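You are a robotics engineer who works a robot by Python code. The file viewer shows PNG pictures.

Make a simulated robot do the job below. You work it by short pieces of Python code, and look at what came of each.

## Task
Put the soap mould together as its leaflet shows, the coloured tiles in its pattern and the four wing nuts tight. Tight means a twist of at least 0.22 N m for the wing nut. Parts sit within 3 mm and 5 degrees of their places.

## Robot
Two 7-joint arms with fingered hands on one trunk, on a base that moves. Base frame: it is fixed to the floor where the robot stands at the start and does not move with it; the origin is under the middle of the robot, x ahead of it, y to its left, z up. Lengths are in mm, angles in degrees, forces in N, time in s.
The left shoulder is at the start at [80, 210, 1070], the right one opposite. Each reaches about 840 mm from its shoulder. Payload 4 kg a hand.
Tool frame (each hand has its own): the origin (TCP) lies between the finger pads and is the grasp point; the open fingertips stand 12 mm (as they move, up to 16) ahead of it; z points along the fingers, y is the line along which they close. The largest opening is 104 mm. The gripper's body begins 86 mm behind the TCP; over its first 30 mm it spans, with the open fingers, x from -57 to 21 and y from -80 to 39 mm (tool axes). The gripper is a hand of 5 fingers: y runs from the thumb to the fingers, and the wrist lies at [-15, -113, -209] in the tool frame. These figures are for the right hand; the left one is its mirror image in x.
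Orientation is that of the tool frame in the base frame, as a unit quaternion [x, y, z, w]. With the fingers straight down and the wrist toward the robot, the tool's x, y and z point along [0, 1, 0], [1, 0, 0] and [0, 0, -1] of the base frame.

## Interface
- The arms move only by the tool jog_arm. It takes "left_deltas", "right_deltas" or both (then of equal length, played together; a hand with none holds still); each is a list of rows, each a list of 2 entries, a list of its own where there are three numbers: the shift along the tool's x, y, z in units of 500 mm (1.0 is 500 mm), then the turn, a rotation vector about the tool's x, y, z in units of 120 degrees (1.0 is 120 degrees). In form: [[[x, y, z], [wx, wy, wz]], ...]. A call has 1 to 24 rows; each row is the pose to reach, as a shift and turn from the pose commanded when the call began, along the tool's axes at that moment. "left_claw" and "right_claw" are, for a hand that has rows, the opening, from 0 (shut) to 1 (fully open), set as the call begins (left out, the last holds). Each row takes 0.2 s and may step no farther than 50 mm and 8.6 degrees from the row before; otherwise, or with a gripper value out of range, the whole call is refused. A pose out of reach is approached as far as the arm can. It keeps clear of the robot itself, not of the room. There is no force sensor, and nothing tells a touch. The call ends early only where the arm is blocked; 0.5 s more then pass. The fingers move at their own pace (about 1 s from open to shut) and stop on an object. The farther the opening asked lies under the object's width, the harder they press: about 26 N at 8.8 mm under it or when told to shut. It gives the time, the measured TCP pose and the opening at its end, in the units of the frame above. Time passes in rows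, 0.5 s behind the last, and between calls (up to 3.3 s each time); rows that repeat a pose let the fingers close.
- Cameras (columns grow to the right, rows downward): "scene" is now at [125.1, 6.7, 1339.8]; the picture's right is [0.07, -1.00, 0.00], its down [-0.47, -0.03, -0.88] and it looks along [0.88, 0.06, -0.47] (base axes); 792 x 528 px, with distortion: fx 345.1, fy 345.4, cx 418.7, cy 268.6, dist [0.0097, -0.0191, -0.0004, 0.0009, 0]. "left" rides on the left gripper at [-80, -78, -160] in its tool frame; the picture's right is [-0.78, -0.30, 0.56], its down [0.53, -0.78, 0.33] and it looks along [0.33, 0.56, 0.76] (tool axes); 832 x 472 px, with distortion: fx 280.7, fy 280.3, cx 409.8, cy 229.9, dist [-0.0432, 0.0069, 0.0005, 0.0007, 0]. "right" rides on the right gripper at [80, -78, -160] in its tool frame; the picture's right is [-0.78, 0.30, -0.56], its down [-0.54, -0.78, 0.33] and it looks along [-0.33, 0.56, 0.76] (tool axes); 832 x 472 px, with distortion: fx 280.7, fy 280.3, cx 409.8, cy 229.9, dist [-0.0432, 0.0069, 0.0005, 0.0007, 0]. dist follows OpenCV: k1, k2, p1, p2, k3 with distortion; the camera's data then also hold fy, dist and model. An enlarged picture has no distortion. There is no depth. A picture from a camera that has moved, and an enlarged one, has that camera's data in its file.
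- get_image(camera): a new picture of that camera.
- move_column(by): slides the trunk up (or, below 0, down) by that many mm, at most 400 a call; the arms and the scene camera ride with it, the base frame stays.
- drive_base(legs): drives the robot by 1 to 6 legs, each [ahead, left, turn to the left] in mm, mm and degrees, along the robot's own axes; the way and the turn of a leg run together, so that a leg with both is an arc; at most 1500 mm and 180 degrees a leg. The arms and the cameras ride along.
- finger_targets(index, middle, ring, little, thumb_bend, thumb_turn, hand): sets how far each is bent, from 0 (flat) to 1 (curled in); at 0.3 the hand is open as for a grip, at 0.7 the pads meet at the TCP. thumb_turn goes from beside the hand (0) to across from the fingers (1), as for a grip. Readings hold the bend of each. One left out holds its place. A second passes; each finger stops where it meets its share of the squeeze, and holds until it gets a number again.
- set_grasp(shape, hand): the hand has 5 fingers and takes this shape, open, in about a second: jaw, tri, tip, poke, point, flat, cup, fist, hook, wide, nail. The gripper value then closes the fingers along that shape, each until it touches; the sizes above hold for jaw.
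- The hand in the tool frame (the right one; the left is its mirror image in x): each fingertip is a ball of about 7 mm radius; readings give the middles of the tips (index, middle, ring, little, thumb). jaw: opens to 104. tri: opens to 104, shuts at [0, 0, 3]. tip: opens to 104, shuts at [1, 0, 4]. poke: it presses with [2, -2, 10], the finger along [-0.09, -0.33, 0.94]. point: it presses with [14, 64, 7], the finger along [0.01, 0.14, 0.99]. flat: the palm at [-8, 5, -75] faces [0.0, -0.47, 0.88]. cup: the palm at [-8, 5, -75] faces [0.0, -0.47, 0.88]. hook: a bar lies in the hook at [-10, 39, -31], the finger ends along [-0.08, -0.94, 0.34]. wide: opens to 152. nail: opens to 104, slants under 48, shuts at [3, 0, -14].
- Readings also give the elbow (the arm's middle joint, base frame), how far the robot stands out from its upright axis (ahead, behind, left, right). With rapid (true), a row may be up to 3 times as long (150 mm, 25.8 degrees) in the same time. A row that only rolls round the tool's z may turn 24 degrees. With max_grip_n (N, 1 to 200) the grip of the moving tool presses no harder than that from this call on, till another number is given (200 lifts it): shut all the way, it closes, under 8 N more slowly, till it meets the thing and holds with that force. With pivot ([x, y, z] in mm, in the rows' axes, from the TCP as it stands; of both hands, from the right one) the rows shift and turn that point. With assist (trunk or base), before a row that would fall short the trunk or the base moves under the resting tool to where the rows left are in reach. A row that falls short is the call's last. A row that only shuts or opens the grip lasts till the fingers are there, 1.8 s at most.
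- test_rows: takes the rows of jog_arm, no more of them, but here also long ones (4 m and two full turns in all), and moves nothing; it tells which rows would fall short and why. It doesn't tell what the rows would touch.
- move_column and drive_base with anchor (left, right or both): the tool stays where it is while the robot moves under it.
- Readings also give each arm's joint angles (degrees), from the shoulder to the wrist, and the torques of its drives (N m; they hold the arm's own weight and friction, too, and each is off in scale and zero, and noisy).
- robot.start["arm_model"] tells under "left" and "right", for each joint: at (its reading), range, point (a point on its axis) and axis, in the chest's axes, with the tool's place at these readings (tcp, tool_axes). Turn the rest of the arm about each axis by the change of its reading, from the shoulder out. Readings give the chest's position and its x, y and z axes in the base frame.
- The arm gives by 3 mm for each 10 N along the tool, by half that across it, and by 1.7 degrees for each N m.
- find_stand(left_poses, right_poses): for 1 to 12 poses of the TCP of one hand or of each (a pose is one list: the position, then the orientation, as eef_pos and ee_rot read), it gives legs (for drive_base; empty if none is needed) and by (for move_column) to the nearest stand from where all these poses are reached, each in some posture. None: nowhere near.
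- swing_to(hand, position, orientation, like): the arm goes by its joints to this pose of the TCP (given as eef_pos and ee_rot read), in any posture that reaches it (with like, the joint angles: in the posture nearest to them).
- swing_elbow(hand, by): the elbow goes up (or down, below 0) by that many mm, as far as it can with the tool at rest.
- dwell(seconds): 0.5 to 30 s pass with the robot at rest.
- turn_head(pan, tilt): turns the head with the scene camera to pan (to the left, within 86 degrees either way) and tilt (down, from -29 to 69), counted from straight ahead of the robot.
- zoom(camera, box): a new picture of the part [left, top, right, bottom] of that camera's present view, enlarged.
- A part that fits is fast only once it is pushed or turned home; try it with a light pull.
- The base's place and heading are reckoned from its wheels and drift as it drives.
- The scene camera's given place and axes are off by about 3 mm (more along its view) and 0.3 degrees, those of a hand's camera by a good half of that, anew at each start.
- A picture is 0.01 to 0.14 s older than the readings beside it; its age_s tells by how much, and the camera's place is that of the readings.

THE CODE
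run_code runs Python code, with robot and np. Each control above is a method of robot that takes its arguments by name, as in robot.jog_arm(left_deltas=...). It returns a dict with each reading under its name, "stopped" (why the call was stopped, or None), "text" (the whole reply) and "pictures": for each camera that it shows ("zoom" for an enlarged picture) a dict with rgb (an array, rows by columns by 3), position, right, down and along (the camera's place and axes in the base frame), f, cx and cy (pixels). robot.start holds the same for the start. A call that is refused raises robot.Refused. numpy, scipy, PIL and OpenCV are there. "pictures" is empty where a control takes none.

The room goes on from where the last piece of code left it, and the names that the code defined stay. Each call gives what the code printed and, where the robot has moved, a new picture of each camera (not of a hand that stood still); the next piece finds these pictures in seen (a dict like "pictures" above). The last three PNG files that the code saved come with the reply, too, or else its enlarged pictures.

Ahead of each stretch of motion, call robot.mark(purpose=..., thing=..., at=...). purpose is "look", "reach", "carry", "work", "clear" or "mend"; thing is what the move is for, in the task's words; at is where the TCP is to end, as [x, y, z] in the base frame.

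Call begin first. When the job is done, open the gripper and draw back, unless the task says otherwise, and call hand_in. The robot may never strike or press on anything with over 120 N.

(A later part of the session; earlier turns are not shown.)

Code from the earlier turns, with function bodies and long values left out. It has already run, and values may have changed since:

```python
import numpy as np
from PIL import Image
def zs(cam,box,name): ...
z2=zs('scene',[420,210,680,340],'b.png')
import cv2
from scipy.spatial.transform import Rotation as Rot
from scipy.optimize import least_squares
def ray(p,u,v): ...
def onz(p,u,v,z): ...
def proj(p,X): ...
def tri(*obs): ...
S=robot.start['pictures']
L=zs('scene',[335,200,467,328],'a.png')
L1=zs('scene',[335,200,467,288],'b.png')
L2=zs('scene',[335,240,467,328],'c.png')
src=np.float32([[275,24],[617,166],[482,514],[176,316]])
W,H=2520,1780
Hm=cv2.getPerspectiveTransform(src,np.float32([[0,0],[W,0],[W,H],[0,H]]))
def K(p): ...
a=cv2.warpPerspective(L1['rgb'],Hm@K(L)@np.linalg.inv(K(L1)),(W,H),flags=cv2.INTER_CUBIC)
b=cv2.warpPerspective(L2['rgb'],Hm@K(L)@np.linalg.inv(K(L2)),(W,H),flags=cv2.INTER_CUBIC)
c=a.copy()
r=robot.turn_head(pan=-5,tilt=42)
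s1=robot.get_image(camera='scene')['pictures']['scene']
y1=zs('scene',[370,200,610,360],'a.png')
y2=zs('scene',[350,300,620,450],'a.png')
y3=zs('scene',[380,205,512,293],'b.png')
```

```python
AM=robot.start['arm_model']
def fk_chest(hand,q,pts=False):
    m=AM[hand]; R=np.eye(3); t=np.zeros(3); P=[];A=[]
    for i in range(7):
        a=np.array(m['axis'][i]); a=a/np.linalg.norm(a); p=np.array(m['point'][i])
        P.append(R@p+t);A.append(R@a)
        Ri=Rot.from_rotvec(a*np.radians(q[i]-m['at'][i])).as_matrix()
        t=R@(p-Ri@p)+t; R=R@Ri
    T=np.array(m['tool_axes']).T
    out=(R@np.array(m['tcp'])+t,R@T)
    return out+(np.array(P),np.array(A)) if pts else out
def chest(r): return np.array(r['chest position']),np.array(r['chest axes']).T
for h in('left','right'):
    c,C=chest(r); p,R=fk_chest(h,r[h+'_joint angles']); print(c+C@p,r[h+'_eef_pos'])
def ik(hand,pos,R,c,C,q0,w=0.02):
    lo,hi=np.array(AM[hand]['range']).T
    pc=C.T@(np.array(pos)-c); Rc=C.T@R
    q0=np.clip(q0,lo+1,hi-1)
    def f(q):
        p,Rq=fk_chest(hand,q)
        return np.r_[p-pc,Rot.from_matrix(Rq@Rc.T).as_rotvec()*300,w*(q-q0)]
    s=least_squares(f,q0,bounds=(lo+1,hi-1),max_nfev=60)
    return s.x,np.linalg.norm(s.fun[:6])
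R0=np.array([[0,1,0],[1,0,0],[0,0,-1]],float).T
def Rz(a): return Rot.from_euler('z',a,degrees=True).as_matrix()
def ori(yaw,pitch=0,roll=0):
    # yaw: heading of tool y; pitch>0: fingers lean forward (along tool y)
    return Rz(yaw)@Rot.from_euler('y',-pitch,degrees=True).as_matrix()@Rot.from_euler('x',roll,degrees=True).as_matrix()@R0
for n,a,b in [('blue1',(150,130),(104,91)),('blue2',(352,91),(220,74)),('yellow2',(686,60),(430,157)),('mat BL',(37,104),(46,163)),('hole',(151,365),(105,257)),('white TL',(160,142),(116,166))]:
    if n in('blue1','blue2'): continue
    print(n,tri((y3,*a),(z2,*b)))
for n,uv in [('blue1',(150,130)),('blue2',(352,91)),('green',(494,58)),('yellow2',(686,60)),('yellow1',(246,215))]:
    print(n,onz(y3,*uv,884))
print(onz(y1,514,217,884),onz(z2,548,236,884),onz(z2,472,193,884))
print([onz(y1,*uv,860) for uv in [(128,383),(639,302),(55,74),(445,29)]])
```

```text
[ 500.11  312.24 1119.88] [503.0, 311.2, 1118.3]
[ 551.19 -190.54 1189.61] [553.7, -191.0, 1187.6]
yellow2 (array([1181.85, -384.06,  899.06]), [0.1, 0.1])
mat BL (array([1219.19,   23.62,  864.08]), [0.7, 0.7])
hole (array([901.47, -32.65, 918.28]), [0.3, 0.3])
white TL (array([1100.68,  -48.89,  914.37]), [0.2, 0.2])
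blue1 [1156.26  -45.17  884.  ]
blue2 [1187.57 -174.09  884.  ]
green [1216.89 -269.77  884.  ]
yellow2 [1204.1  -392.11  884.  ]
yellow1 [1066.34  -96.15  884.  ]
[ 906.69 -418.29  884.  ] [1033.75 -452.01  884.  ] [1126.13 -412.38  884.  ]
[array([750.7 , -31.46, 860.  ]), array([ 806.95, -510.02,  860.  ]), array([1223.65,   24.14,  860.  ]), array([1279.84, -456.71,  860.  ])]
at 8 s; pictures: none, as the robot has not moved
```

```python
TH=6.7
def uv(p): 
    p=np.array(p,float); return Rz(-TH)@p
def xy(u,v,z=0): return Rz(TH)@np.array([u,v,z],float)
print('leg',uv(onz(y2,22,519,0)),uv(onz(y2,736,361,0)))
print('bottom shelf corner',[uv(v) for v in [tri((y2,151,432),(S['scene'],430,513))[0],tri((y2,332,395),(S['scene'],515,507))[0],tri((y2,52,326),(S['scene'],391,443))[0],tri((y2,766,326),(S['scene'],723,503))[0]]])
print('table edge',[uv(onz(s1,*p,858)) for p in [(130,386),(400,337),(600,304)]])
P={'blue1':(1156,-45,880),'blue2':(1187,-174,880),'green':(1210,-270,880),'yellow2':(1198,-390,880),'pink':(1120,-410,880),'green2':(1030,-450,880),'plate BL tile':(890,365,900),'plate FL tile':(820,352,900),'plate FR tile':(850,190,900),'wall1':(790,-228,900),'wall2':(900,-175,900)}
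def stand(u,v,hd,z): return xy(u,v,z),Rz(TH+hd)
q0=np.array(r['right_joint angles'])
for st in [(350,-110,45,1220),(350,-150,55,1220)]:
    c,C=stand(*st); print(st,uv(c+C@[77,-210,0]))
    for n,p in P.items():
        ok=[y for y in range(-90,136,15) if ik('right',p,ori(y),c,C,q0)[1]<2]
        print(n,uv(p),ok)
```

```text
leg [699.44 127.96   0.  ] [  703.15 -1039.09     0.  ]
bottom shelf corner [array([708.91, -71.75, 182.64]), array([ 682.71, -319.81,  242.39]), array([706.09,  33.01, 526.  ]), array([ 675.37, -995.74,  187.7 ])]
table edge [array([666.84, 572.43, 858.  ]), array([679.8 , -85.42, 858.  ]), array([ 678.89, -681.  ,  858.  ])]
(350, -110, 45, 1220) [ 552.94 -204.05 1220.  ]
blue1 [1142.86 -179.56  880.  ] [-75, -60, -45, -30, -15, 0, 15, 30, 45, 60, 75]
blue2 [1158.59 -311.3   880.  ] [-75, -60, -45, -30, -15, 0, 15, 30, 45]
green [1170.24 -409.33  880.  ] [-60, -45, -30, -15, 0, 15, 30]
yellow2 [1144.32 -527.11  880.  ] [-60, -45, -30, -15, 0]
pink [1064.52 -537.87  880.  ] [-90, -75, -60, -45, -30, -15, 0, 15, 30]
green2 [ 970.46 -567.1   880.  ] [-90, -75, -60, -45, -30, -15, 0, 15, 30, 45]
plate BL tile [926.51 258.67 900.  ] [-30, -15, 0, 15, 30, 45, 60, 75, 90, 105, 120]
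plate FL tile [855.47 253.93 900.  ] [-45, -30, -15, 0, 15, 30, 45, 60, 75, 90, 105, 120, 135]
plate FR tile [866.36  89.53 900.  ] [-90, -75, -60, -45, -30, -15, 0, 15, 30, 45, 60, 75, 90, 105, 120, 135]
wall1 [ 758.   -318.61  900.  ] [-75, -60, -45, -30, -15, 0, 15, 30, 45]
wall2 [ 873.44 -278.81  900.  ] [-90, -75, -60, -45, -30, -15, 0, 15, 30, 45, 60, 75, 90, 120, 135]
(350, -150, 55, 1220) [ 566.19 -207.38 1220.  ]
blue1 [1142.86 -179.56  880.  ] [-75, -60, -45, -30, -15, 0, 15, 30, 45, 60, 75, 90]
blue2 [1158.59 -311.3   880.  ] [-75, -60, -45, -30, -15, 0, 15, 30, 45, 60]
green [1170.24 -409.33  880.  ] [-75, -60, -45, -30, -15, 0, 15, 30]
yellow2 [1144.32 -527.11  880.  ] [-75, -60, -45, -30, -15, 0, 15]
pink [1064.52 -537.87  880.  ] [-90, -75, -60, -45, -30, -15, 0, 15, 30]
green2 [ 970.46 -567.1   880.  ] [-90, -75, -60, -45, -30, -15, 0, 15, 30, 45, 60]
plate BL tile [926.51 258.67 900.  ] [-30, -15, 0, 15, 30, 45, 60, 75, 90, 105, 120, 135]
plate FL tile [855.47 253.93 900.  ] [-45, -30, -15, 0, 15, 30, 45, 60, 75, 90, 105, 120, 135]
plate FR tile [866.36  89.53 900.  ] [-90, -75, -60, -45, -30, -15, 0, 15, 30, 45, 60, 75, 90, 105, 120, 135]
wall1 [ 758.   -318.61  900.  ] [-75, -60, -45, -30, -15, 0, 15, 60, 75, 90, 105]
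wall2 [ 873.44 -278.81  900.  ] [-90, -75, -60, -45, -30, -15, 0, 15, 30, 45, 60]
at 8 s; pictures: none, as the robot has not moved
```

```python
tgt=xy(368,-110); d=tgt[:2]-np.array([2.3,-0.6]); th=np.radians(51.4)
V=np.array([[np.sin(th)/th,-(1-np.cos(th))/th],[(1-np.cos(th))/th,np.sin(th)/th]])
al=np.linalg.solve(V,Rz(-0.3)[:2,:2]@d); print(tgt,al)
robot.mark(purpose='reach',thing='tiles',at=[872,250,1187])
r=robot.drive_base(legs=[[float(al[0]),float(al[1]),51.4]])
r=robot.turn_head(pan=-35,tilt=52); print(r['text'])
```

```text
[378.32 -66.31   0.  ] [ 319.77 -231.59]
time: 12.7
left_eef_pos: [470.5, 517.1, 1118.0]
left_ee_rot: [0.348, 0.938, -0.001, -0.001]
left_grip_width: 103.6
left_shape: jaw
left_bend: [0.3, 0.3, 0.3, 0.3, 0.3, 0.97]
left_fingertips: [[-6.3, 58.2, 3.2], [10.9, 58.5, 4.0], [27.7, 60.5, 0.5], [42.5, 57.0, -18.7], [0.5, -59.0, 1.2]]
left_joint angles: [63.7, 45.5, -58.2, 105.7, 37.6, -87.4, 12.5]
left_joint torques: [0.35, 7.97, 2.06, 2.83, -0.11, 0.76, 0.11]
left_elbow: [174.1, 313.2, 1148.8]
right_eef_pos: [884.3, 229.4, 1188.3]
right_ee_rot: [0.348, 0.938, -0.001, 0.0]
right_grip_width: 103.5
right_shape: jaw
right_bend: [0.3, 0.3, 0.3, 0.3, 0.3, 0.97]
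right_fingertips: [[6.4, 57.7, 2.7], [-10.9, 58.5, 4.3], [-28.3, 59.0, 0.4], [-42.6, 57.4, -19.3], [-0.7, -58.8, 1.6]]
right_joint angles: [38.5, 62.6, -55.8, 98.9, 38.3, -95.1, 34.6]
right_joint torques: [-0.1, 13.4, 4.12, 2.82, -0.58, 0.57, 0.05]
right_elbow: [848.3, -108.8, 1220.7]
trunk travel left (down, up): [-745.0, 95.0]
robot x, y, heading: [377.3, -69.2, 49.3]
stands out: [631.0, 270.0, 473.0, 461.0]
chest position: [380.4, -64.7, 1369.5]
chest axes: [[0.6523, 0.7579, -0.0027], [-0.7579, 0.6523, -0.0003], [0.0015, 0.0022, 1.0]]
head pan, tilt: [-35.1, 52.1]
at 13 s; pictures: scene, right, left
```

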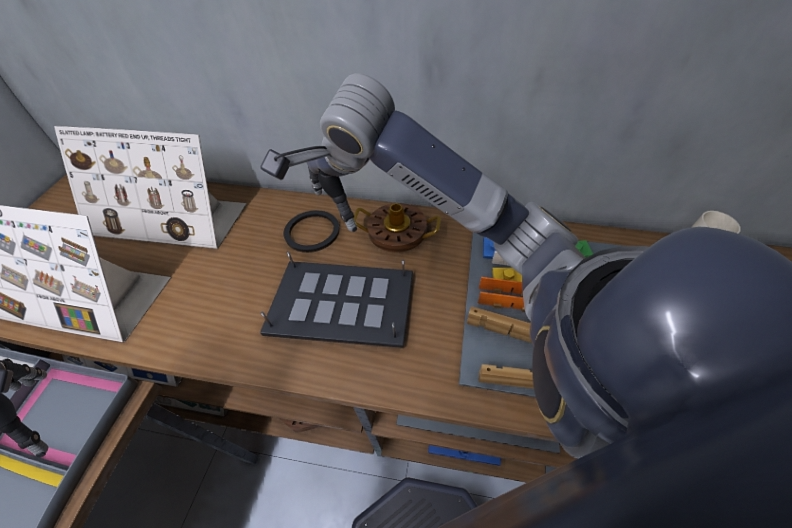

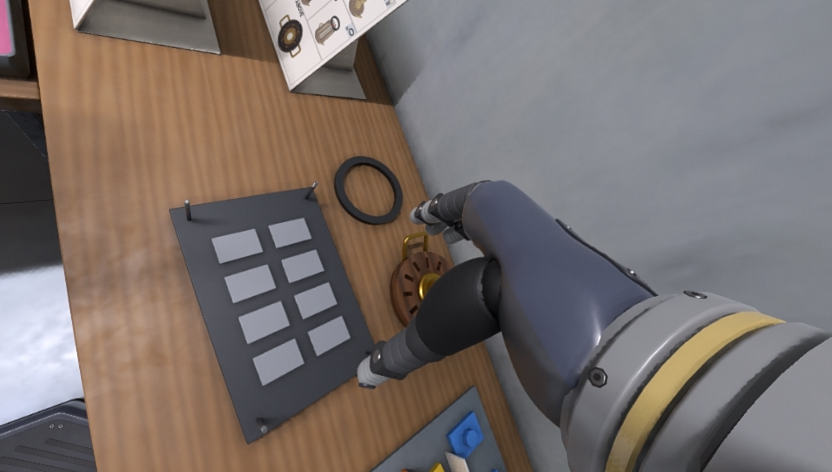

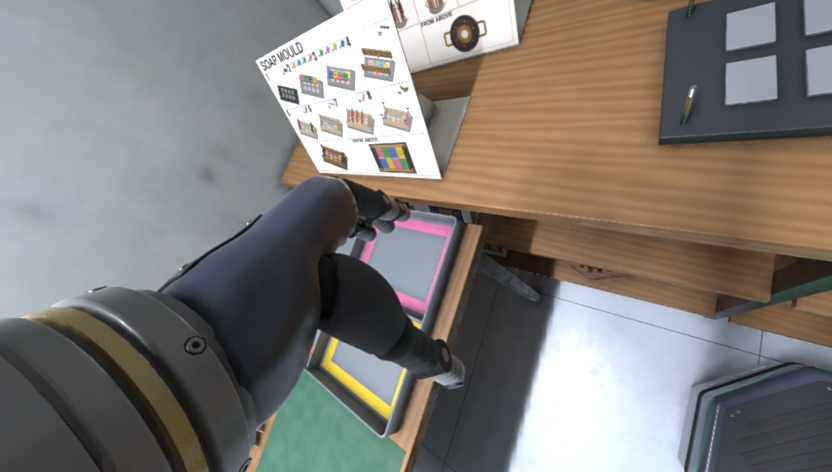

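```python
def zs(cam,box,name=None):
    p=robot.zoom(camera=cam,box=[float(b) for b in box])['pictures']['zoom']
    if name: Image.fromarray(p['rgb']).save(name)
    return p
A1=zs('scene',[255,245,420,355],'a.png')
A2=zs('right',[160,175,390,320],'b.png')
A3=zs('right',[190,300,400,450],'c.png')
A4=zs('left',[640,0,832,150])
rA=r
for p in (A1,A2,A3): print({k:v for k,v in p.items() if k!='rgb'})
print(repr(A2['right']),A2['right'].tolist())
```

```text
{'position': array([ 472.7,  -22.8, 1603.7]), 'right': array([ 0.25, -0.97,  0.  ]), 'down': array([-0.77, -0.2 , -0.61]), 'along': array([ 0.59,  0.15, -0.79]), 'f': 1644.0, 'cx': 782.7, 'cy': 112.2, 'age_s': 0.019}
{'position': array([ 772.9,  222.3, 1348.1]), 'right': array([ 0.78, -0.28,  0.56]), 'down': array([-0.1 , -0.94, -0.33]), 'along': array([ 0.61,  0.2 , -0.76]), 'f': 883.2, 'cx': 855.1, 'cy': 179.5, 'age_s': 0.025}
{'position': array([ 772.9,  222.3, 1348.1]), 'right': array([ 0.78, -0.28,  0.56]), 'down': array([-0.1 , -0.94, -0.33]), 'along': array([ 0.61,  0.2 , -0.76]), 'f': 828.2, 'cx': 770.7, 'cy': -207.6, 'age_s': 0.025}
array([ 0.78, -0.28,  0.56]) [0.7823, -0.2805, 0.5562]
at 13 s; pictures: a.png, b.png, c.png
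```

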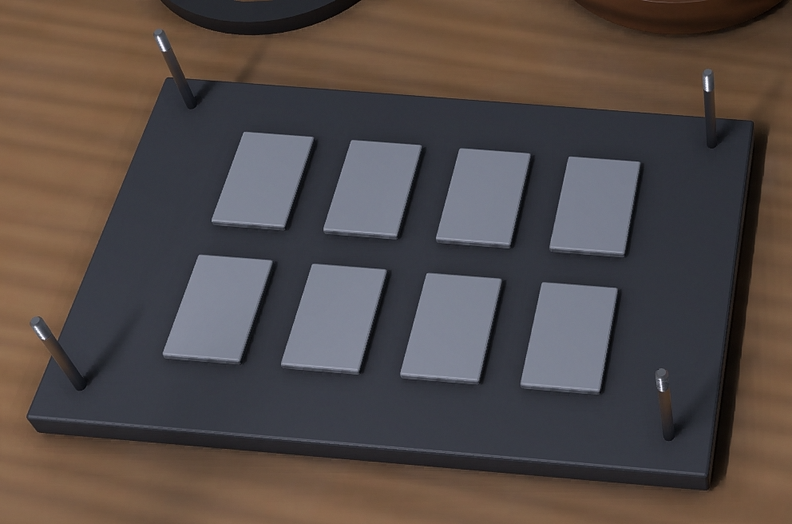

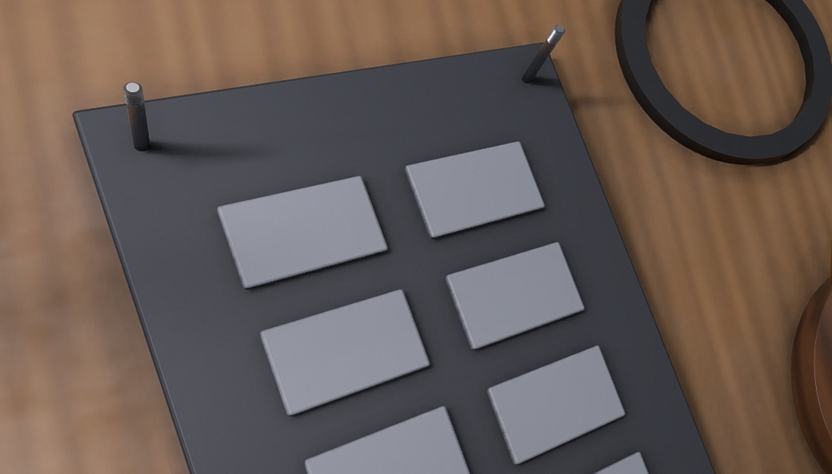

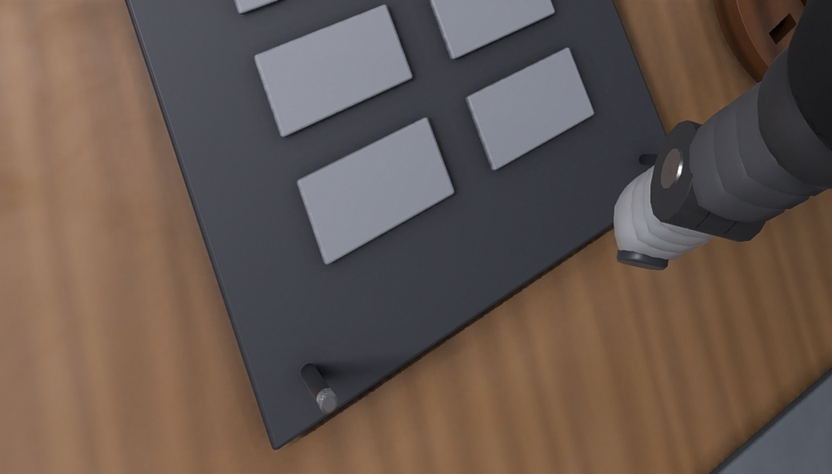

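```python
from scipy import ndimage as ndi
def quads(p,thr=None,minA=1500):
    g=cv2.cvtColor(p['rgb'],cv2.COLOR_RGB2GRAY).astype(float); im=p['rgb'].astype(int)
    m=((g>(thr or 95))&(im[...,2]>im[...,0])).astype(np.uint8)
    m=cv2.morphologyEx(m,cv2.MORPH_OPEN,np.ones((5,5)))
    out=[]
    for c in cv2.findContours(m,cv2.RETR_EXTERNAL,cv2.CHAIN_APPROX_NONE)[0]:
        if cv2.contourArea(c)<minA: continue
        a=cv2.approxPolyDP(c,6,True)[:,0]
        if len(a)!=4 or a.min()<2 or a[:,0].max()>m.shape[1]-3 or a[:,1].max()>m.shape[0]-3: continue
        c=c[:,0].astype(float); Ls=[]
        for i in range(4):
            p0,p1=a[i].astype(float),a[(i+1)%4].astype(float); d=p1-p0;l=np.linalg.norm(d);d/=l;n=np.array([-d[1],d[0]])
            s=(c-p0)@d; k=(s>.15*l)&(s<.85*l)&(abs((c-p0)@n)<5)
            vx,vy,x0,y0=cv2.fitLine(c[k].astype(np.float32),cv2.DIST_L2,0,.01,.01)[:,0]
            Ls.append(np.cross([x0,y0,1],[x0+vx,y0+vy,1]))
        q=[np.cross(Ls[i-1],Ls[i]) for i in range(4)]
        out.append(np.array([v[:2]/v[2] for v in q]))
    return out
for p in (A1,A2,A3,A4):
    print('--')
    for q in quads(p):
        X=np.array([onz(p,*v,885) for v in q]); e=np.roll(X,-1,0)-X
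        print(X.mean(0),np.linalg.norm(e,axis=1),np.degrees(np.arctan2(e[:,1],e[:,0]))%90)
for n,o in [('FL base',[(A1,80,385),(A2,142,146)]),('FL top',[(A1,37,321),(A2,133,88)]),('BL base',[(A1,191,105),(A2,528,79)]),('BL top',[(A1,159,33),(A2,560,29)]),('FR base',[(A1,668,435),(A3,308,370)]),('FR top',[(A1,662,374),(A3,328,406)]),('BR base',[(A1,711,144),(A3,644,159)]),('FLc',[(A1,27,416),(A2,73,113)]),('FRc',[(A1,709,474),(A3,274,449)]),('BLc',[(A1,166,77),(A2,546,43)])]:
    print(n,tri(*o))
```

```text
--
[850.1  181.67 885.  ] [58.88 38.7  59.13 38.53] [9.05 8.55 9.22 8.92]
[840.79 240.97 885.  ] [59.11 38.88 58.82 38.49] [8.95 9.29 9.33 8.87]
[831.47 300.22 885.  ] [59.09 38.76 58.98 38.62] [9.07 9.21 9.21 9.06]
[822.12 359.56 885.  ] [59.13 38.76 58.93 38.6 ] [9.05 9.66 9.2  9.36]
[929.27 194.24 885.  ] [58.86 38.73 58.77 38.35] [9.05 9.16 9.41 9.02]
[919.92 253.48 885.  ] [59.18 38.75 58.82 38.35] [8.9  9.49 9.28 8.94]
[910.61 312.79 885.  ] [58.76 38.81 59.21 38.46] [8.86 8.41 9.2  9.08]
[901.32 372.12 885.  ] [58.93 38.78 58.82 38.55] [9.05 9.16 9.27 9.  ]
--
[919.08 249.   885.  ] [58.89 38.85 58.8  38.68] [8.56 8.85 8.73 8.73]
[831.63 296.24 885.  ] [58.84 38.87 59.02 38.72] [8.52 8.5  8.67 8.78]
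[910.29 308.07 885.  ] [58.71 38.81 58.93 38.56] [8.54 8.39 8.78 8.71]
[822.83 355.37 885.  ] [58.89 38.89 58.94 38.65] [8.5  8.64 8.73 8.71]
[901.45 367.15 885.  ] [58.99 38.78 58.77 38.53] [8.48 8.88 8.73 8.55]
--
[849.35 178.34 885.  ] [58.85 38.95 58.92 38.91] [8.65 8.54 8.69 8.65]
[927.9  190.21 885.  ] [58.74 38.95 58.95 38.73] [8.39 8.58 8.6  8.88]
[840.51 237.36 885.  ] [58.88 39.03 58.93 38.74] [8.47 8.53 8.75 8.59]
--
[826.02 356.19 885.  ] [39.38 60.79 39.77 59.7 ] [ 8.75  8.64 10.32  9.  ]
[905.19 368.31 885.  ] [39.73 60.47 39.41 60.23] [8.72 8.9  9.07 8.6 ]
FL base (array([766.82, 404.93, 881.12]), [2.2, 2.2])
FL top (array([767.29, 405.51, 941.31]), [1.7, 1.7])
BL base (array([939.09, 430.08, 884.28]), [2.8, 2.8])
BL top (array([939.02, 429.9 , 945.51]), [2.5, 2.5])
FR base (array([810.14, 117.6 , 885.42]), [0.7, 0.7])
FR top (array([809.6 , 116.91, 946.72]), [0.6, 0.6])
BR base (array([979.37, 143.88, 890.48]), [0.6, 0.6])
FLc (array([745.32, 422.14, 880.31]), [2.0, 2.0])
FRc (array([795.28,  93.99, 883.85]), [0.4, 0.4])
BLc (array([954.1 , 452.79, 883.96]), [3.1, 3.1])
at 13 s; pictures: none, as the robot has not moved
```

```python
from scipy.spatial.transform import Slerp
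LAST={'r':r}
def meas(h='right',r=None):
    r=r or LAST['r']; return np.array(r[h+'_eef_pos'],float),Rot.from_quat(r[h+'_ee_rot']).as_matrix()
CMD={h:meas(h) for h in('left','right')}
def yawof(R): return np.degrees(np.arctan2(R[1,1],R[0,1]))
def ang(Ra,Rb): return np.degrees(np.linalg.norm(Rot.from_matrix(Ra.T@Rb).as_rotvec()))
def path(start,wps,v=40,w=7.5,rnd=25,ease=True):
    """wps: list of (pos,R[,v]); returns poses per row along a corner-rounded polyline"""
    P=[np.array(start[0],float)];Rs=[start[1]];cost=[0];seg=[]
    for wp in wps:
        p=np.array(wp[0],float);R=wp[1] if wp[1] is not None else Rs[-1];vv=wp[2] if len(wp)>2 else v
        c=max(np.linalg.norm(p-P[-1])/vv,ang(Rs[-1],R)/w,1e-3)
        P.append(p);Rs.append(R);cost.append(cost[-1]+c)
    P=np.array(P);cost=np.array(cost);sl=Slerp(cost,Rot.from_matrix(Rs))
    n=max(1,int(np.ceil(cost[-1]-1e-6)))
    if ease and cost[-1]>2.5:
        st=np.r_[0.5,np.ones(max(n-1,1)),0.4]
        while cost[-1]/st.sum()>1: st=np.r_[0.5,np.ones(len(st)-1),0.4]
        t=np.cumsum(st)/st.sum()*cost[-1]
    else: t=np.arange(1,n+1)/n*cost[-1]
    t=np.clip(t,0,cost[-1])
    return [(np.array([np.interp(x,cost,P[:,k]) for k in range(3)]),sl(x).as_matrix()) for x in t]
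def rows_of(start,poses):
    p0,R0_=start
    return [[(R0_.T@(p-p0)/500).tolist(),(np.degrees(Rot.from_matrix(R0_.T@R).as_rotvec())/120).tolist()] for p,R in poses]
def rep(h='right'):
    r=LAST['r'];p,R=meas(h);c,Rc=CMD[h]
    print(f"{h} t={r['time']} pos {p} yaw {yawof(R):.1f} err {p-c} rot {np.degrees(Rot.from_matrix(R@Rc.T).as_rotvec())} grip {r[h+'_grip_width']} q {np.round(r[h+'_joint angles'])} stop {r['stopped']}")
def play(poses,h='right',claw=None,grip=None,quiet=False,**kw):
    for i in range(0,len(poses),24):
        ch=poses[i:i+24]; a={h+'_deltas':rows_of(CMD[h],ch)}
        if claw is not None and i==0: a[h+'_claw']=float(claw)
        if grip is not None and i==0: a['max_grip_n']=grip
        r=robot.jog_arm(**a,**kw); LAST['r']=r; CMD[h]=ch[-1]
        if r['stopped']:
            print('STOPPED',r['stopped']); rep(h); CMD[h]=meas(h); raise RuntimeError('stopped')
    if not quiet: rep(h)
    return r
def go(wps,h='right',claw=None,grip=None,v=40,w=7.5,hold=0,quiet=False,**kw):
    ps=path(CMD[h],wps,v,w); ps+= [ps[-1]]*hold
    return play(ps,h,claw,grip,quiet,**kw)
def test(wps,h='right'):
    ps=path(CMD[h],wps); k=max(1,int(np.ceil(len(ps)/23))); ps=ps[::-k][::-1]
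    print(robot.test_rows(**{h+'_deltas':rows_of(CMD[h],ps)})['text'])
def column(by,anchor=None):
    b={h:meas(h)[0] for h in CMD}; z0=LAST['r']['chest position'][2]
    r=robot.move_column(by=by,**({'anchor':anchor} if anchor else {})); LAST['r']=r
    for h in CMD:
        if anchor not in(h,'both'): CMD[h]=(CMD[h][0]+np.array([0,0,by]),CMD[h][1])
    return r
def hd(a,b): return np.degrees(np.arctan2(b[1]-a[1],b[0]-a[0])),np.linalg.norm(b-a)
for n,p,pts in [('yellow2',y3,[(649,39),(756,72),(722,105),(613,73)]),('blue1',y3,[(95,116),(181,107),(205,175),(118,188)]),('blue2',y3,[(280,95),(345,66),(416,108)]),('green',y3,[(421,70),(522,42),(560,75)]),('yellow1',y3,[(171,221),(290,196),(308,222)]),('pink2',y1,[(497,198),(560,232),(528,258),(470,222)])]:
    X=[onz(p,*v,876) for v in pts]; print(n,np.mean(X,0),[np.round(hd(X[i],X[i+1])).tolist() for i in range(len(X)-1)])
```

```text
yellow2 [1202.49 -392.01  876.  ] [[-126.0, 74.0], [138.0, 47.0], [56.0, 73.0]]
blue1 [1151.    -44.44  876.  ] [[-85.0, 55.0], [-172.0, 73.0], [99.0, 54.0]]
blue2 [1201.22 -172.84  876.  ] [[-57.0, 54.0], [-143.0, 64.0]]
green [1223.65 -276.33  876.  ] [[-69.0, 76.0], [-157.0, 44.0]]
yellow1 [1078.17 -103.48  876.  ] [[-76.0, 74.0], [-163.0, 27.0]]
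pink2 [ 900.98 -417.58  876.  ] [[-140.0, 71.0], [128.0, 54.0], [36.0, 68.0]]
at 13 s; pictures: none, as the robot has not moved
```

```python
robot.mark(purpose='reach',thing='yellow tile',at=[1195,-388,885])
r=robot.set_grasp(shape='tri',hand='right'); LAST['r']=r
print(r['right_fingertips'],r['right_bend'])
r=go([((1030,-310,1130),ori(-5))],claw=0.45,v=45)
print(r['right_fingertips'],r['right_bend'],r['chest position'])
rB=r
B0=robot.get_image(camera='right')['pictures']['right']
```

```text
[[8.2, 58.2, 3.4], [-8.8, 59.3, 4.2], [-24.8, -8.0, -49.4], [-36.5, -8.0, -56.1], [-0.7, -58.8, 1.6]] [0.31, 0.3, 0.92, 0.92, 0.3, 0.97]
right t=17.7 pos [1028.1 -312.3 1128.7] yaw -4.9 err [-1.9 -2.3 -1.3] rot [0.08 0.08 0.06] grip 46.3 q [ 93.  39. -21.  97.  24. -96.  -8.] stop None
[[8.7, 30.0, 3.5], [-8.8, 30.5, 4.1], [-24.9, -7.1, -56.2], [-37.7, -7.9, -61.3], [-0.1, -30.1, 3.3]] [0.52, 0.52, 0.95, 0.96, 0.52, 1.0] [379.7, -65.5, 1370.5]
at 18 s; pictures: scene, right
```

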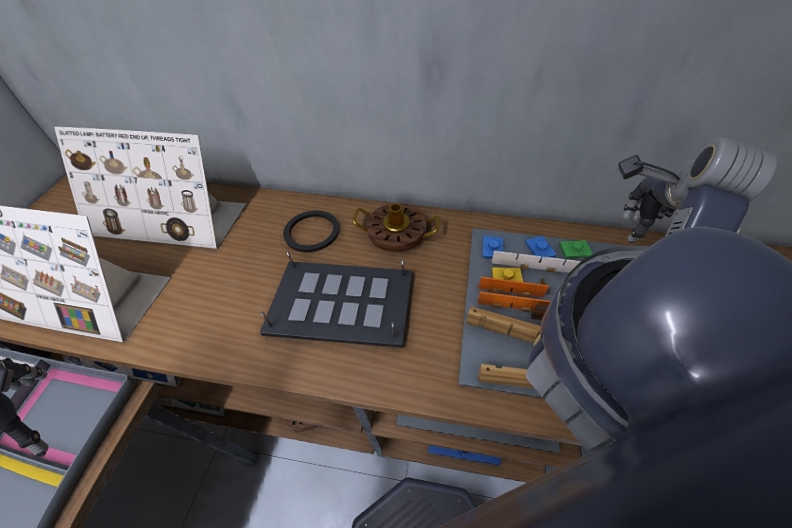

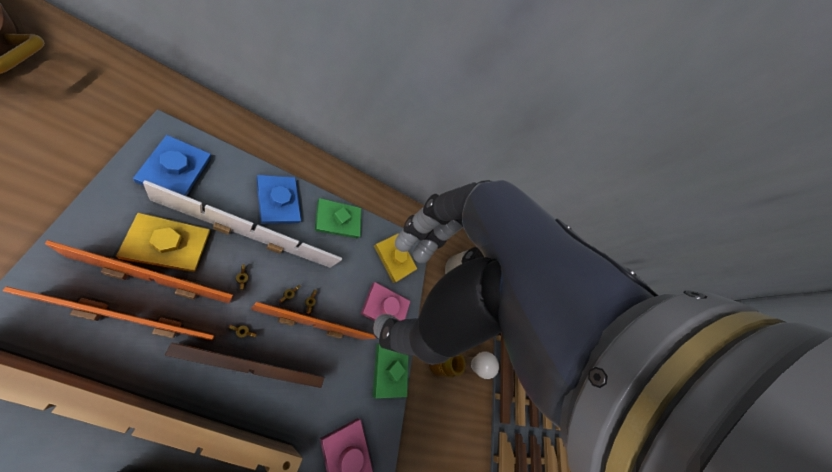

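```python
def zat(cam,X,half=None,name=None,mag=4.0,base=None):
    b=base or robot.get_image(camera=cam)['pictures'][cam]
    u,v=proj(b,X)[0]; H,W=b['rgb'].shape[:2]; w=W/mag/2;h=H/mag/2
    u=np.clip(u,w,W-w);v=np.clip(v,h,H-h)
    p=zs(cam,[u-w,v-h,u+w,v+h],name); p['cam']=cam; p['rd']=LAST['r']; return p
def ortho(p,c,z,size=(200,200),s=4,name=None,grid=10,yaw=0):
    # top view: up = +x (rotated by yaw), left = +y
    W,H=int(size[0]*s),int(size[1]*s); j,i=np.meshgrid(np.arange(W),np.arange(H))
    L=np.stack([(H/2-i)/s,(W/2-j)/s,np.zeros_like(i,float)],-1).reshape(-1,3)@Rz(yaw).T+np.array([c[0],c[1],z])
    q=proj(p,L).reshape(H,W,2).astype(np.float32)
    im=cv2.remap(p['rgb'],q[...,0],q[...,1],cv2.INTER_CUBIC)
    if name: Image.fromarray(im).save(name)
    return im
B1=zs('right',[120,125,330,285],'a.png');B2=zs('right',[250,170,460,345],'b.png');B3=zs('right',[300,310,460,472]);B4=zs('right',[0,225,250,365]);B5=zs('right',[0,320,340,472]);B6=zs('right',[205,255,344,345],'c.png')
```

```text
at 18 s; pictures: a.png, b.png, c.png
```

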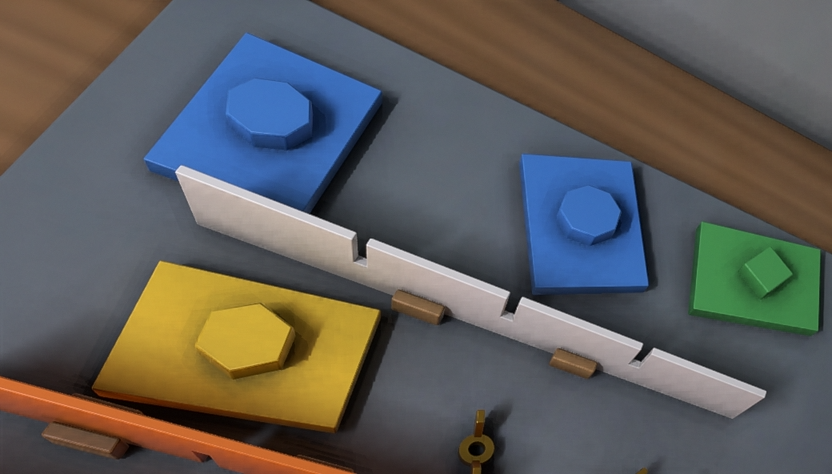

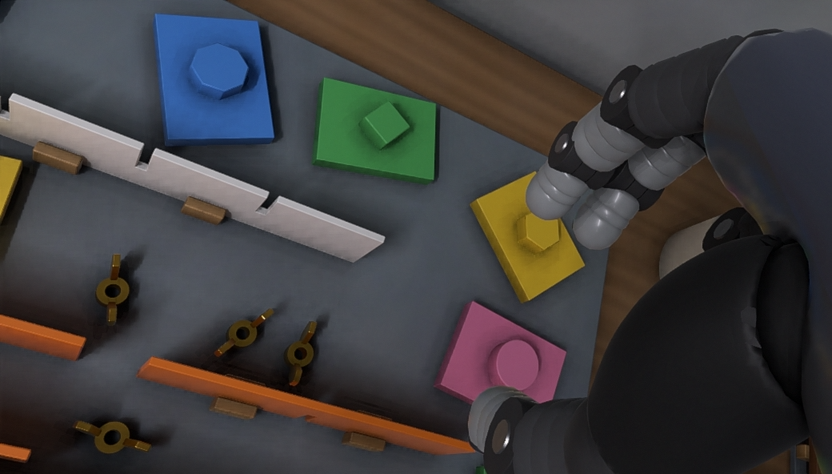

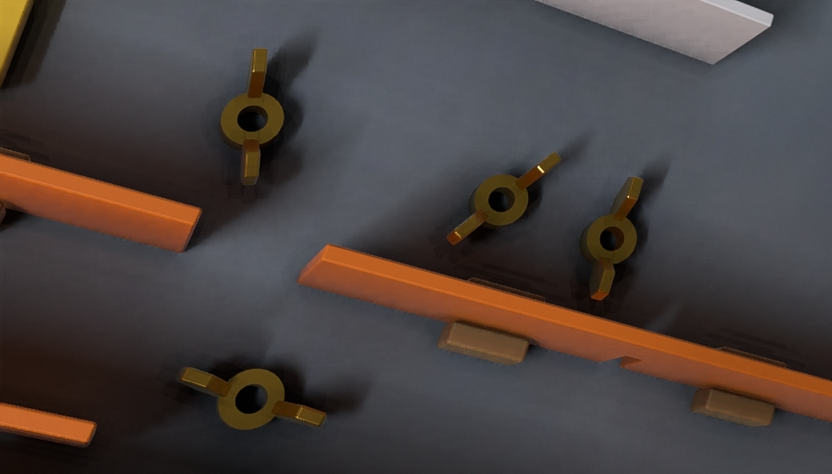

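```python
def bil(im,pts):
    return np.stack([ndi.map_coordinates(im[...,c],[pts[...,1],pts[...,0]],order=1,mode='nearest') for c in range(im.shape[2])],-1)
def smooth(p):
    if 'sm' not in p: p['sm']=cv2.GaussianBlur(p['rgb'].astype(np.float32),(0,0),1.0)
    return p['sm']
def edgepts(p,segs,k,mask=None,ming=2.0):
    out=[];H,W=p['rgb'].shape[:2]
    for si,(a,b) in enumerate(segs):
        A,B=proj(p,[a,b]); l=np.linalg.norm(B-A)
        if l<1: continue
        d=(B-A)/l;n=np.array([-d[1],d[0]]); N=int(np.clip(l/6,1,30))
        ts=(np.linspace(.15,.85,N) if N>1 else np.array([.5]))
        off=np.arange(-k,k+.01,.5)
        for t in ts:
            c=A+t*(B-A)
            if not(4<c[0]<W-4 and 4<c[1]<H-4): continue
            if mask is not None and not mask[int(c[1]),int(c[0])]: continue
            pr=np.mean([bil(smooth(p),c+j*d+off[:,None]*n) for j in(-1.5,0,1.5)],0)
            g=np.linalg.norm(pr[2:]-pr[:-2],axis=1); i=np.argmax(g)
            if g[i]<ming or i==0 or i==len(g)-1: continue
            o=off[i+1]+.5*(g[i-1]-g[i+1])/(2*(g[i-1]-2*g[i]+g[i+1])-1e-9)
            out.append((si,*(c+o*n)))
    return np.array(out).reshape(-1,3)
def edgeres(p,segs,E):
    if len(E)==0: return np.zeros(0)
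    S_=np.array(segs); A=proj(p,S_[:,0]);B=proj(p,S_[:,1]); d=B-A; d/=np.linalg.norm(d,axis=1)[:,None]
    i=E[:,0].astype(int); e=E[:,1:]-A[i]; return e[:,0]*d[i,1]-e[:,1]*d[i,0]
def edgefit(pics,model,x0,free,ks=(10,5,3),masks=None,ming=2.0):
    x=np.array(x0,float); free=list(free); masks=masks or [None]*len(pics)
    for k in ks:
        Es=[edgepts(p,model(x),k,m,ming) for p,m in zip(pics,masks)]
        def f(y):
            z=x.copy();z[free]=y; s=model(z)
            return np.concatenate([edgeres(p,s,E) for p,E in zip(pics,Es)]+[1e-3*(y-x[free])])
        s=least_squares(f,x[free],loss='cauchy',f_scale=max(.7,k/4)); x[free]=s.x
    return x,np.median(abs(s.fun)),Es
def draw(p,segs,name=None,col=(255,255,0),im=None):
    im=p['rgb'].copy() if im is None else im
    for a,b in segs:
        A,B=(proj(p,[a,b])*16).round().astype(int); cv2.line(im,tuple(map(int,A)),tuple(map(int,B)),col,1,cv2.LINE_AA,4)
    if name: Image.fromarray(im).save(name)
    return im
def loop(P): return [(P[i],P[(i+1)%len(P)]) for i in range(len(P))]
def place(P,x,y,z,yaw): return np.array(P,float)@Rz(yaw).T+[x,y,z]
def rect(l,w,z=0,cx=0,cy=0): return np.array([[cx+l/2,cy+w/2,z],[cx+l/2,cy-w/2,z],[cx-l/2,cy-w/2,z],[cx-l/2,cy+w/2,z]])
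def ngon(n,r,a0,z): a=np.radians(a0+np.arange(n)*360/n); return np.stack([r*np.cos(a),r*np.sin(a),np.full(n,z)],1)
KN={'blue':(8,0),'yellow':(6,90),'green':(4,0),'pink':(24,0)}
def tile_model(col):
    n,a0=KN[col]
    def m(x): # x,y,z(top of plate),yaw(long axis),L,W,knob r,knob h
        return loop(place(rect(x[4],x[5]),*x[:4]))+loop(place(ngon(n,x[6],a0,x[7]),*x[:4]))
    return m
def init_tile(p,pts,z=874):
    X=np.array([onz(p,*v,z) for v in pts]); print([np.round(hd(X[i],X[i+1]),1).tolist() for i in range(len(X)-1)])
    c=(X[0]+X[2])/2; a,b=hd(X[0],X[1]),hd(X[1],X[2])
    return [c[0],c[1],z,(a[0] if a[1]>b[1] else b[0])%180,max(a[1],b[1]),min(a[1],b[1]),15,12]
TL={}
for n,col,p,pts in [('blue1','blue',B1,[(144,159),(247,33),(382,91)]),('blue2','blue',B1,[(522,154),(632,160),(648,288)]),('green1','green',B2,[(324,78),(437,103),(436,179)]),('yellow1','yellow',B1,[(92,388),(160,261),(380,309)]),('yellow2','yellow',B2,[(475,202),(528,302),(585,266)]),('pink1','pink',B2,[(440,385),(473,302),(567,353)])]:
    x,e,_=edgefit([p],tile_model(col),init_tile(p,pts),[0,1,3,4,5,6,7],ks=(8,5,3)); TL[n]=x; print(n,x,e)
im=None
for n in('blue1','blue2','green1','yellow1'): im=draw(B1,tile_model(n[:-1])(TL[n]),'a.png',(255,0,0),im)
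im=None
for n in('blue2','green1','yellow2','pink1'): im=draw(B2,tile_model(n[:-1])(TL[n]),'b.png',(255,0,0),im)
```

```text
[[6.1, 74.8], [-83.5, 54.5]]
blue1 [1146.86  -74.1   874.      6.31   72.34   54.74   14.67   10.64] 0.1109203082505239
[[-57.0, 55.3], [-149.1, 77.6]]
blue2 [1174.19 -205.2   874.     31.65   75.13   55.01   14.84   12.67] 0.05738707984909963
[[-70.5, 75.7], [-160.6, 54.5]]
green1 [1194.39 -301.36  874.    108.65   75.04   54.92   14.93   12.68] 0.03629682563111469
[[13.0, 54.3], [-76.5, 74.7]]
yellow1 [1051.38 -122.38  874.    102.98   75.     54.8    14.62   12.6 ] 0.08708080850870203
[[-129.5, 74.3], [-39.9, 55.8]]
yellow2 [1179.23 -423.6   874.     50.16   75.15   55.18   14.75   12.82] 0.03390469320855871
[[-4.2, 54.7], [-93.6, 75.1]]
pink1 [1088.04 -432.51  874.     86.52   75.06   54.9    15.02   12.67] 0.032744893358800375
at 18 s; pictures: a.png, b.png
```

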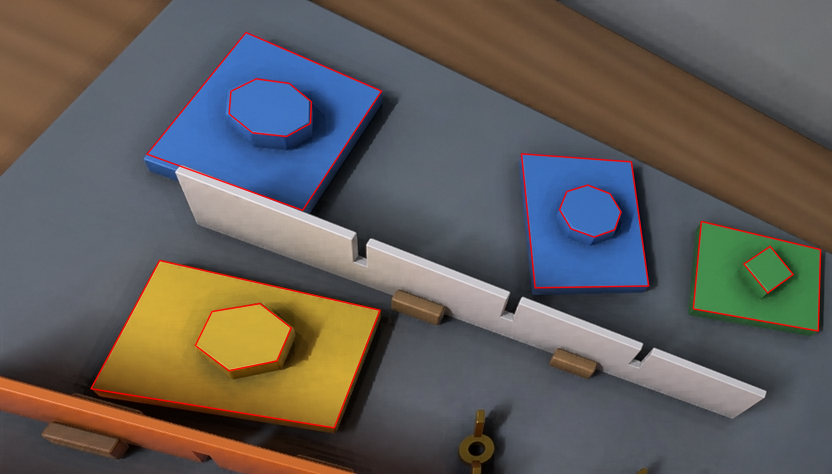

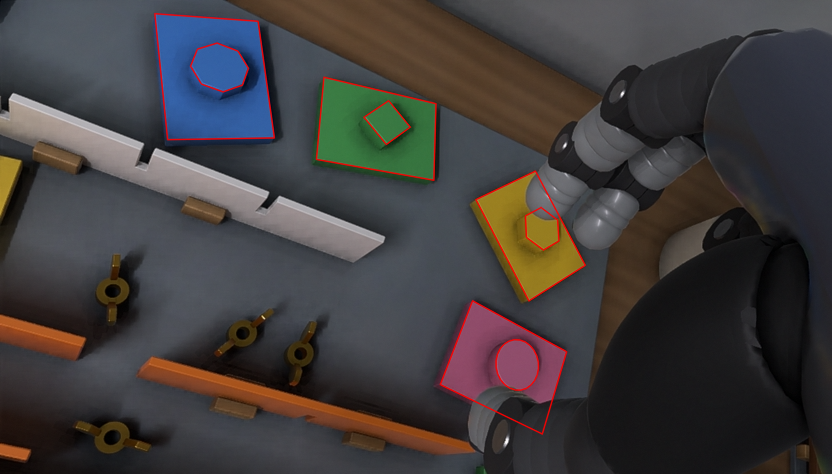

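```python
def sync(h='right'):
    p,R=meas(h); CMD[h]=(p,CMD[h][1])
sync()
robot.mark(purpose='reach',thing='yellow tile',at=[1179,-424,885])
r=column(-110); rep()
r=go([((1179,-423.6,940),ori(-9.8))],v=40)
print(r['chest position'],r['right_joint torques'])
C1=zat('right',[1179,-423.6,880],name='a.png',mag=3)
C2=zat('right',[1194,-301,880],name='b.png',mag=2.2)
```

```text
right t=19.6 pos [1027.9 -311.1 1020.9] yaw -4.9 err [-0.2  1.2  2.2] rot [0.08 0.08 0.06] grip 46.3 q [ 93.  39. -21.  97.  24. -96.  -7.] stop None
right t=21.5 pos [1179.4 -424.7  940.8] yaw -9.7 err [ 0.4 -1.1  0.8] rot [0.   0.   0.14] grip 46.1 q [ 85.  62. -16.  36.  25. -61. -18.] stop None
[380.6, -66.8, 1259.8] [-0.45, 19.07, 1.15, 6.29, 0.15, 0.77, -0.01]
at 21 s; pictures: scene, right, left, a.png, b.png
```

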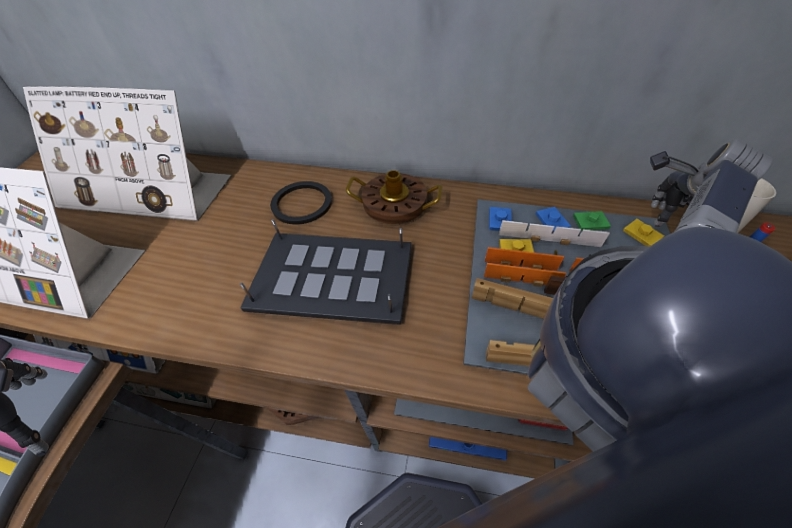

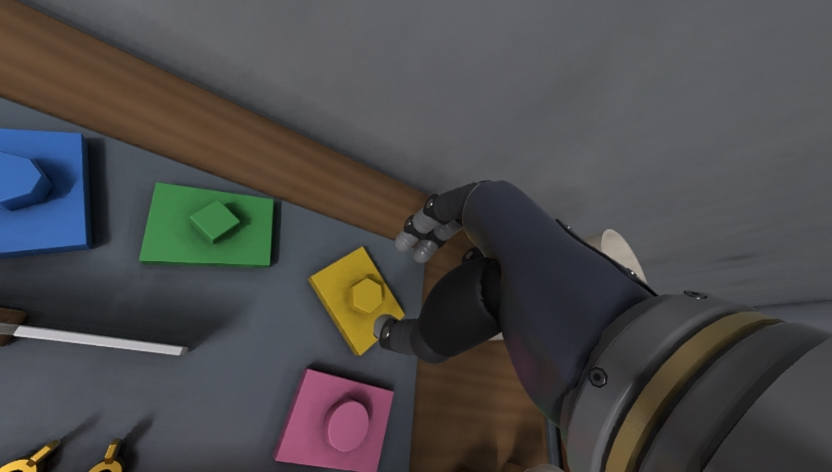

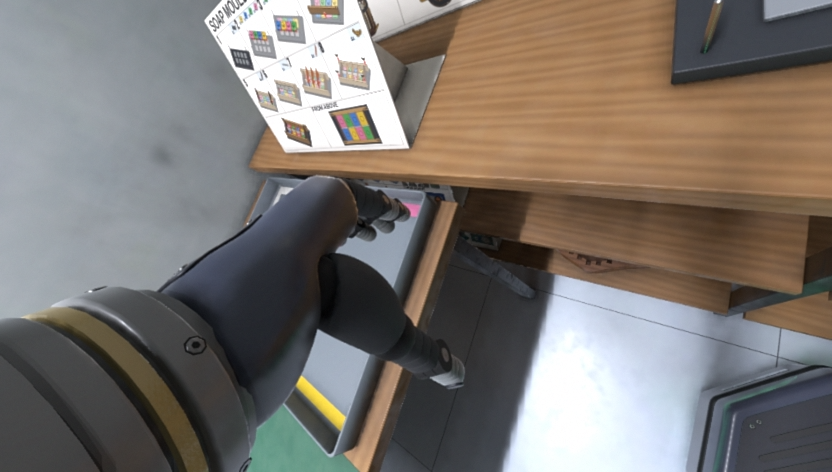

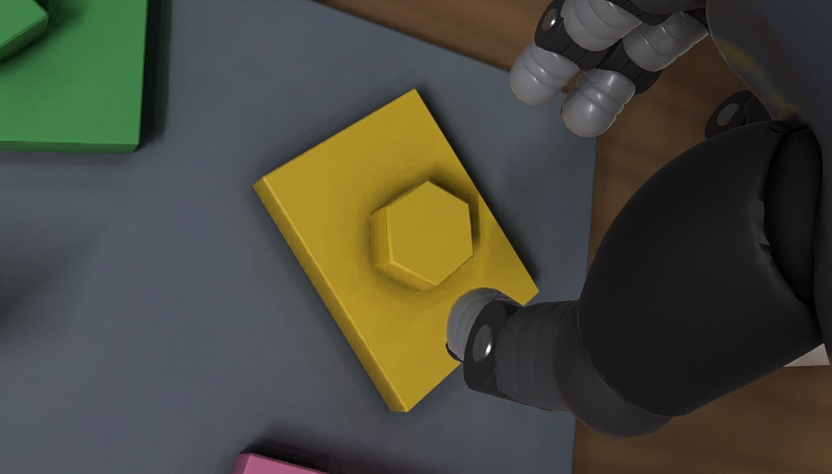

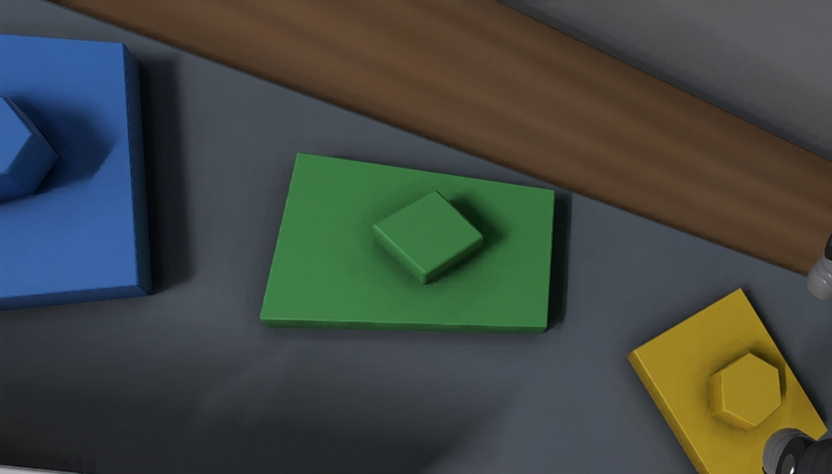

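```python
for n,ps in [('yellow2',[B2,C1]),('green1',[B2,C2])]:
    x0=TL[n].copy()
    xa,e,_=edgefit(ps[1:],tile_model(n[:-1]),x0,[0,1,3],ks=(16,8,4)); print(n,'close only',xa,e)
    x,e,_=edgefit(ps,tile_model(n[:-1]),xa,[0,1,2,3,4,5,6,7],ks=(8,4,3)); print(n,x,e)
    if n=='yellow2': im=draw(C1,tile_model('yellow')(x),None,(255,0,0))
CAMT=np.array([80,-78,-160.])
def campose(p): return np.array(p['position'],float),np.array([p['right'],p['down'],p['along']],float).T
o,Rc=campose(C1); p,R=meas(); print(R.T@(o-p)); print(np.round(R.T@Rc,4).tolist())
for t in r['right_fingertips']:
    X=p+R@np.array(t); c=proj(C1,X)[0]; rad=7*C1['f']/((X-o)@Rc[:,2]); print(t,c,rad)
    cv2.circle(im,(int(c[0]*16),int(c[1]*16)),int(rad*16),(0,255,0),1,cv2.LINE_AA,4)
Image.fromarray(im).save('a.png')
C3=zs('right',[360,200,500,350]); im=C3['rgb'].copy()
for t in r['right_fingertips']:
    X=p+R@np.array(t); c=proj(C3,X)[0]; rad=7*C3['f']/((X-o)@Rc[:,2])
    cv2.circle(im,(int(c[0]*16),int(c[1]*16)),int(rad*16),(0,255,0),1,cv2.LINE_AA,4)
Image.fromarray(im).save('b.png')
print([robot.get_image(camera='right')['right_eef_pos'] for i in range(2)] if 'right_eef_pos' in robot.get_image(camera='right') else robot.get_image(camera='right').keys())
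```

```text
yellow2 close only [1177.91 -423.1   874.     49.94   75.15   55.18   14.75   12.82] 0.6534217272897109
yellow2 [1176.45 -421.16  879.16   50.     74.15   54.31   14.62   12.66] 0.07928654458056794
green1 close only [1193.13 -299.4   874.    108.69   75.04   54.92   14.93   12.68] 0.8441566453281935
green1 [1191.32 -300.32  879.52  108.57   74.05   54.16   14.6    12.48] 0.07473967100365675
[  81.13  -78.82 -161.5 ]
[[-0.7774, -0.5322, -0.3353], [0.2933, -0.7783, 0.5552], [-0.5565, 0.3333, 0.7611]]
[8.7, 30.0, 3.5] [539.37  74.83] 27.32910484891496
[-8.8, 30.5, 4.1] [590.59 108.32] 26.497155696956906
[-24.9, -7.1, -56.2] [790.26 228.77] 36.95344901619237
[-37.7, -7.9, -61.3] [856.6  259.09] 36.96141634970638
[-0.1, -30.1, 3.3] [488.21 315.47] 31.97761417601491
dict_keys(['stopped', 'text', 'taken', 'pictures'])
at 21 s; pictures: a.png, b.png
```

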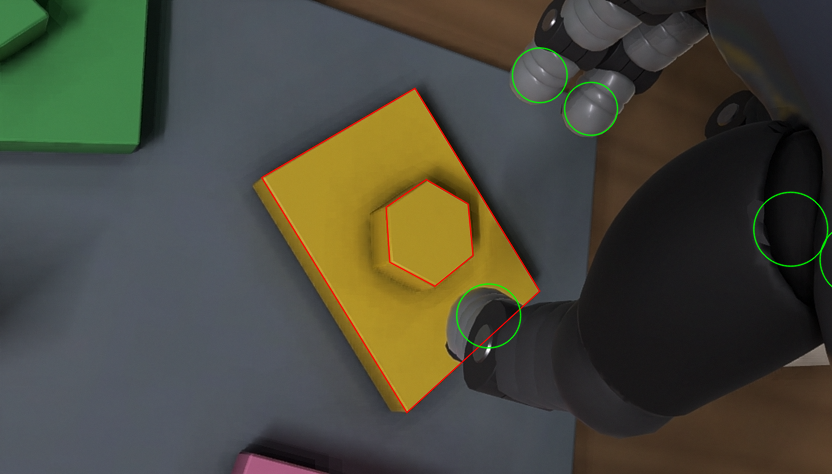

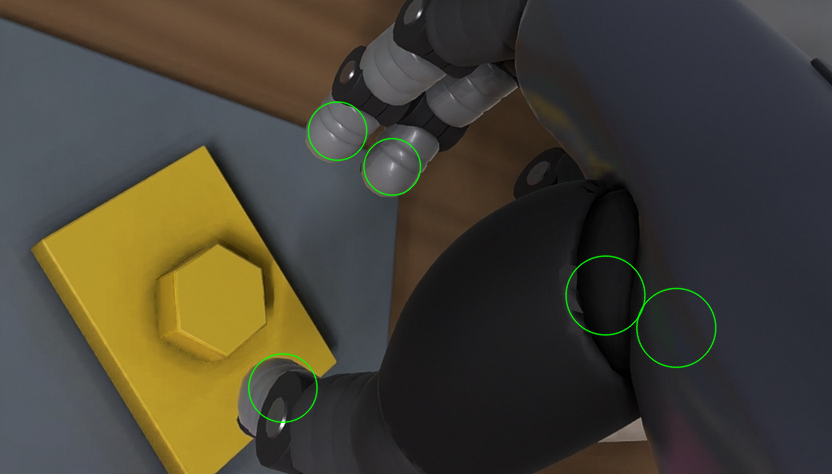

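```python
Ms=[]
for pp,rr in [(S['right'],robot.start),(A2,rA),(B0,rB),(C1,LAST['r']),(LAST['r']['pictures']['right'],LAST['r']),(rB['pictures']['right'],rB)]:
    o,Rc=campose(pp); p,R=meas('right',rr); Ms.append(R.T@Rc); print(R.T@(o-p))
RM={'right':Rot.from_matrix(Ms).mean().as_matrix()}
print(np.round(RM['right'],4).tolist())
M=np.diag([-1,1,1.]); RM['left']=M@RM['right']@np.diag([-1,1,1.])
CT={'right':np.array([80,-78,-160.]),'left':np.array([-80,-78,-160.])}
def tcp_of(p,h='right'):
    o,Rc=campose(p); Rc=Rot.from_matrix(Rc).as_matrix(); R=Rc@RM[h].T; return o-R@CT[h],R
def now(h='right'): return tcp_of(robot.get_image(camera=h)['pictures'][h],h)
p,R=now(); print(p,yawof(R))
C3=zs('right',[375,205,470,275]); im=C3['rgb'].copy(); o,Rc=campose(C3)
for t in r['right_fingertips']:
    X=p+R@np.array(t); c=proj(C3,X)[0]; rad=7*C3['f']/((X-o)@Rc[:,2]); print(c,rad)
    cv2.circle(im,(int(c[0]*16),int(c[1]*16)),int(rad*16),(0,255,0),1,cv2.LINE_AA,4)
Image.fromarray(im).save('b.png')
print(LAST['r']['pictures'].keys())
```

```text
Traceback (most recent call last):
  File "code21", line 3, in <module>
    for pp,rr in [(S['right'],robot.start),(A2,rA),(B0,rB),(C1,LAST['r']),(LAST['r']['pictures']['right'],LAST['r']),(rB['pictures']['right'],rB)]:
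                                                                           ~~~~~~~~~~~~~~~~~~~~~^^^^^^^^^
KeyError: 'right'
at 21 s; pictures: none, as the robot has not moved
```

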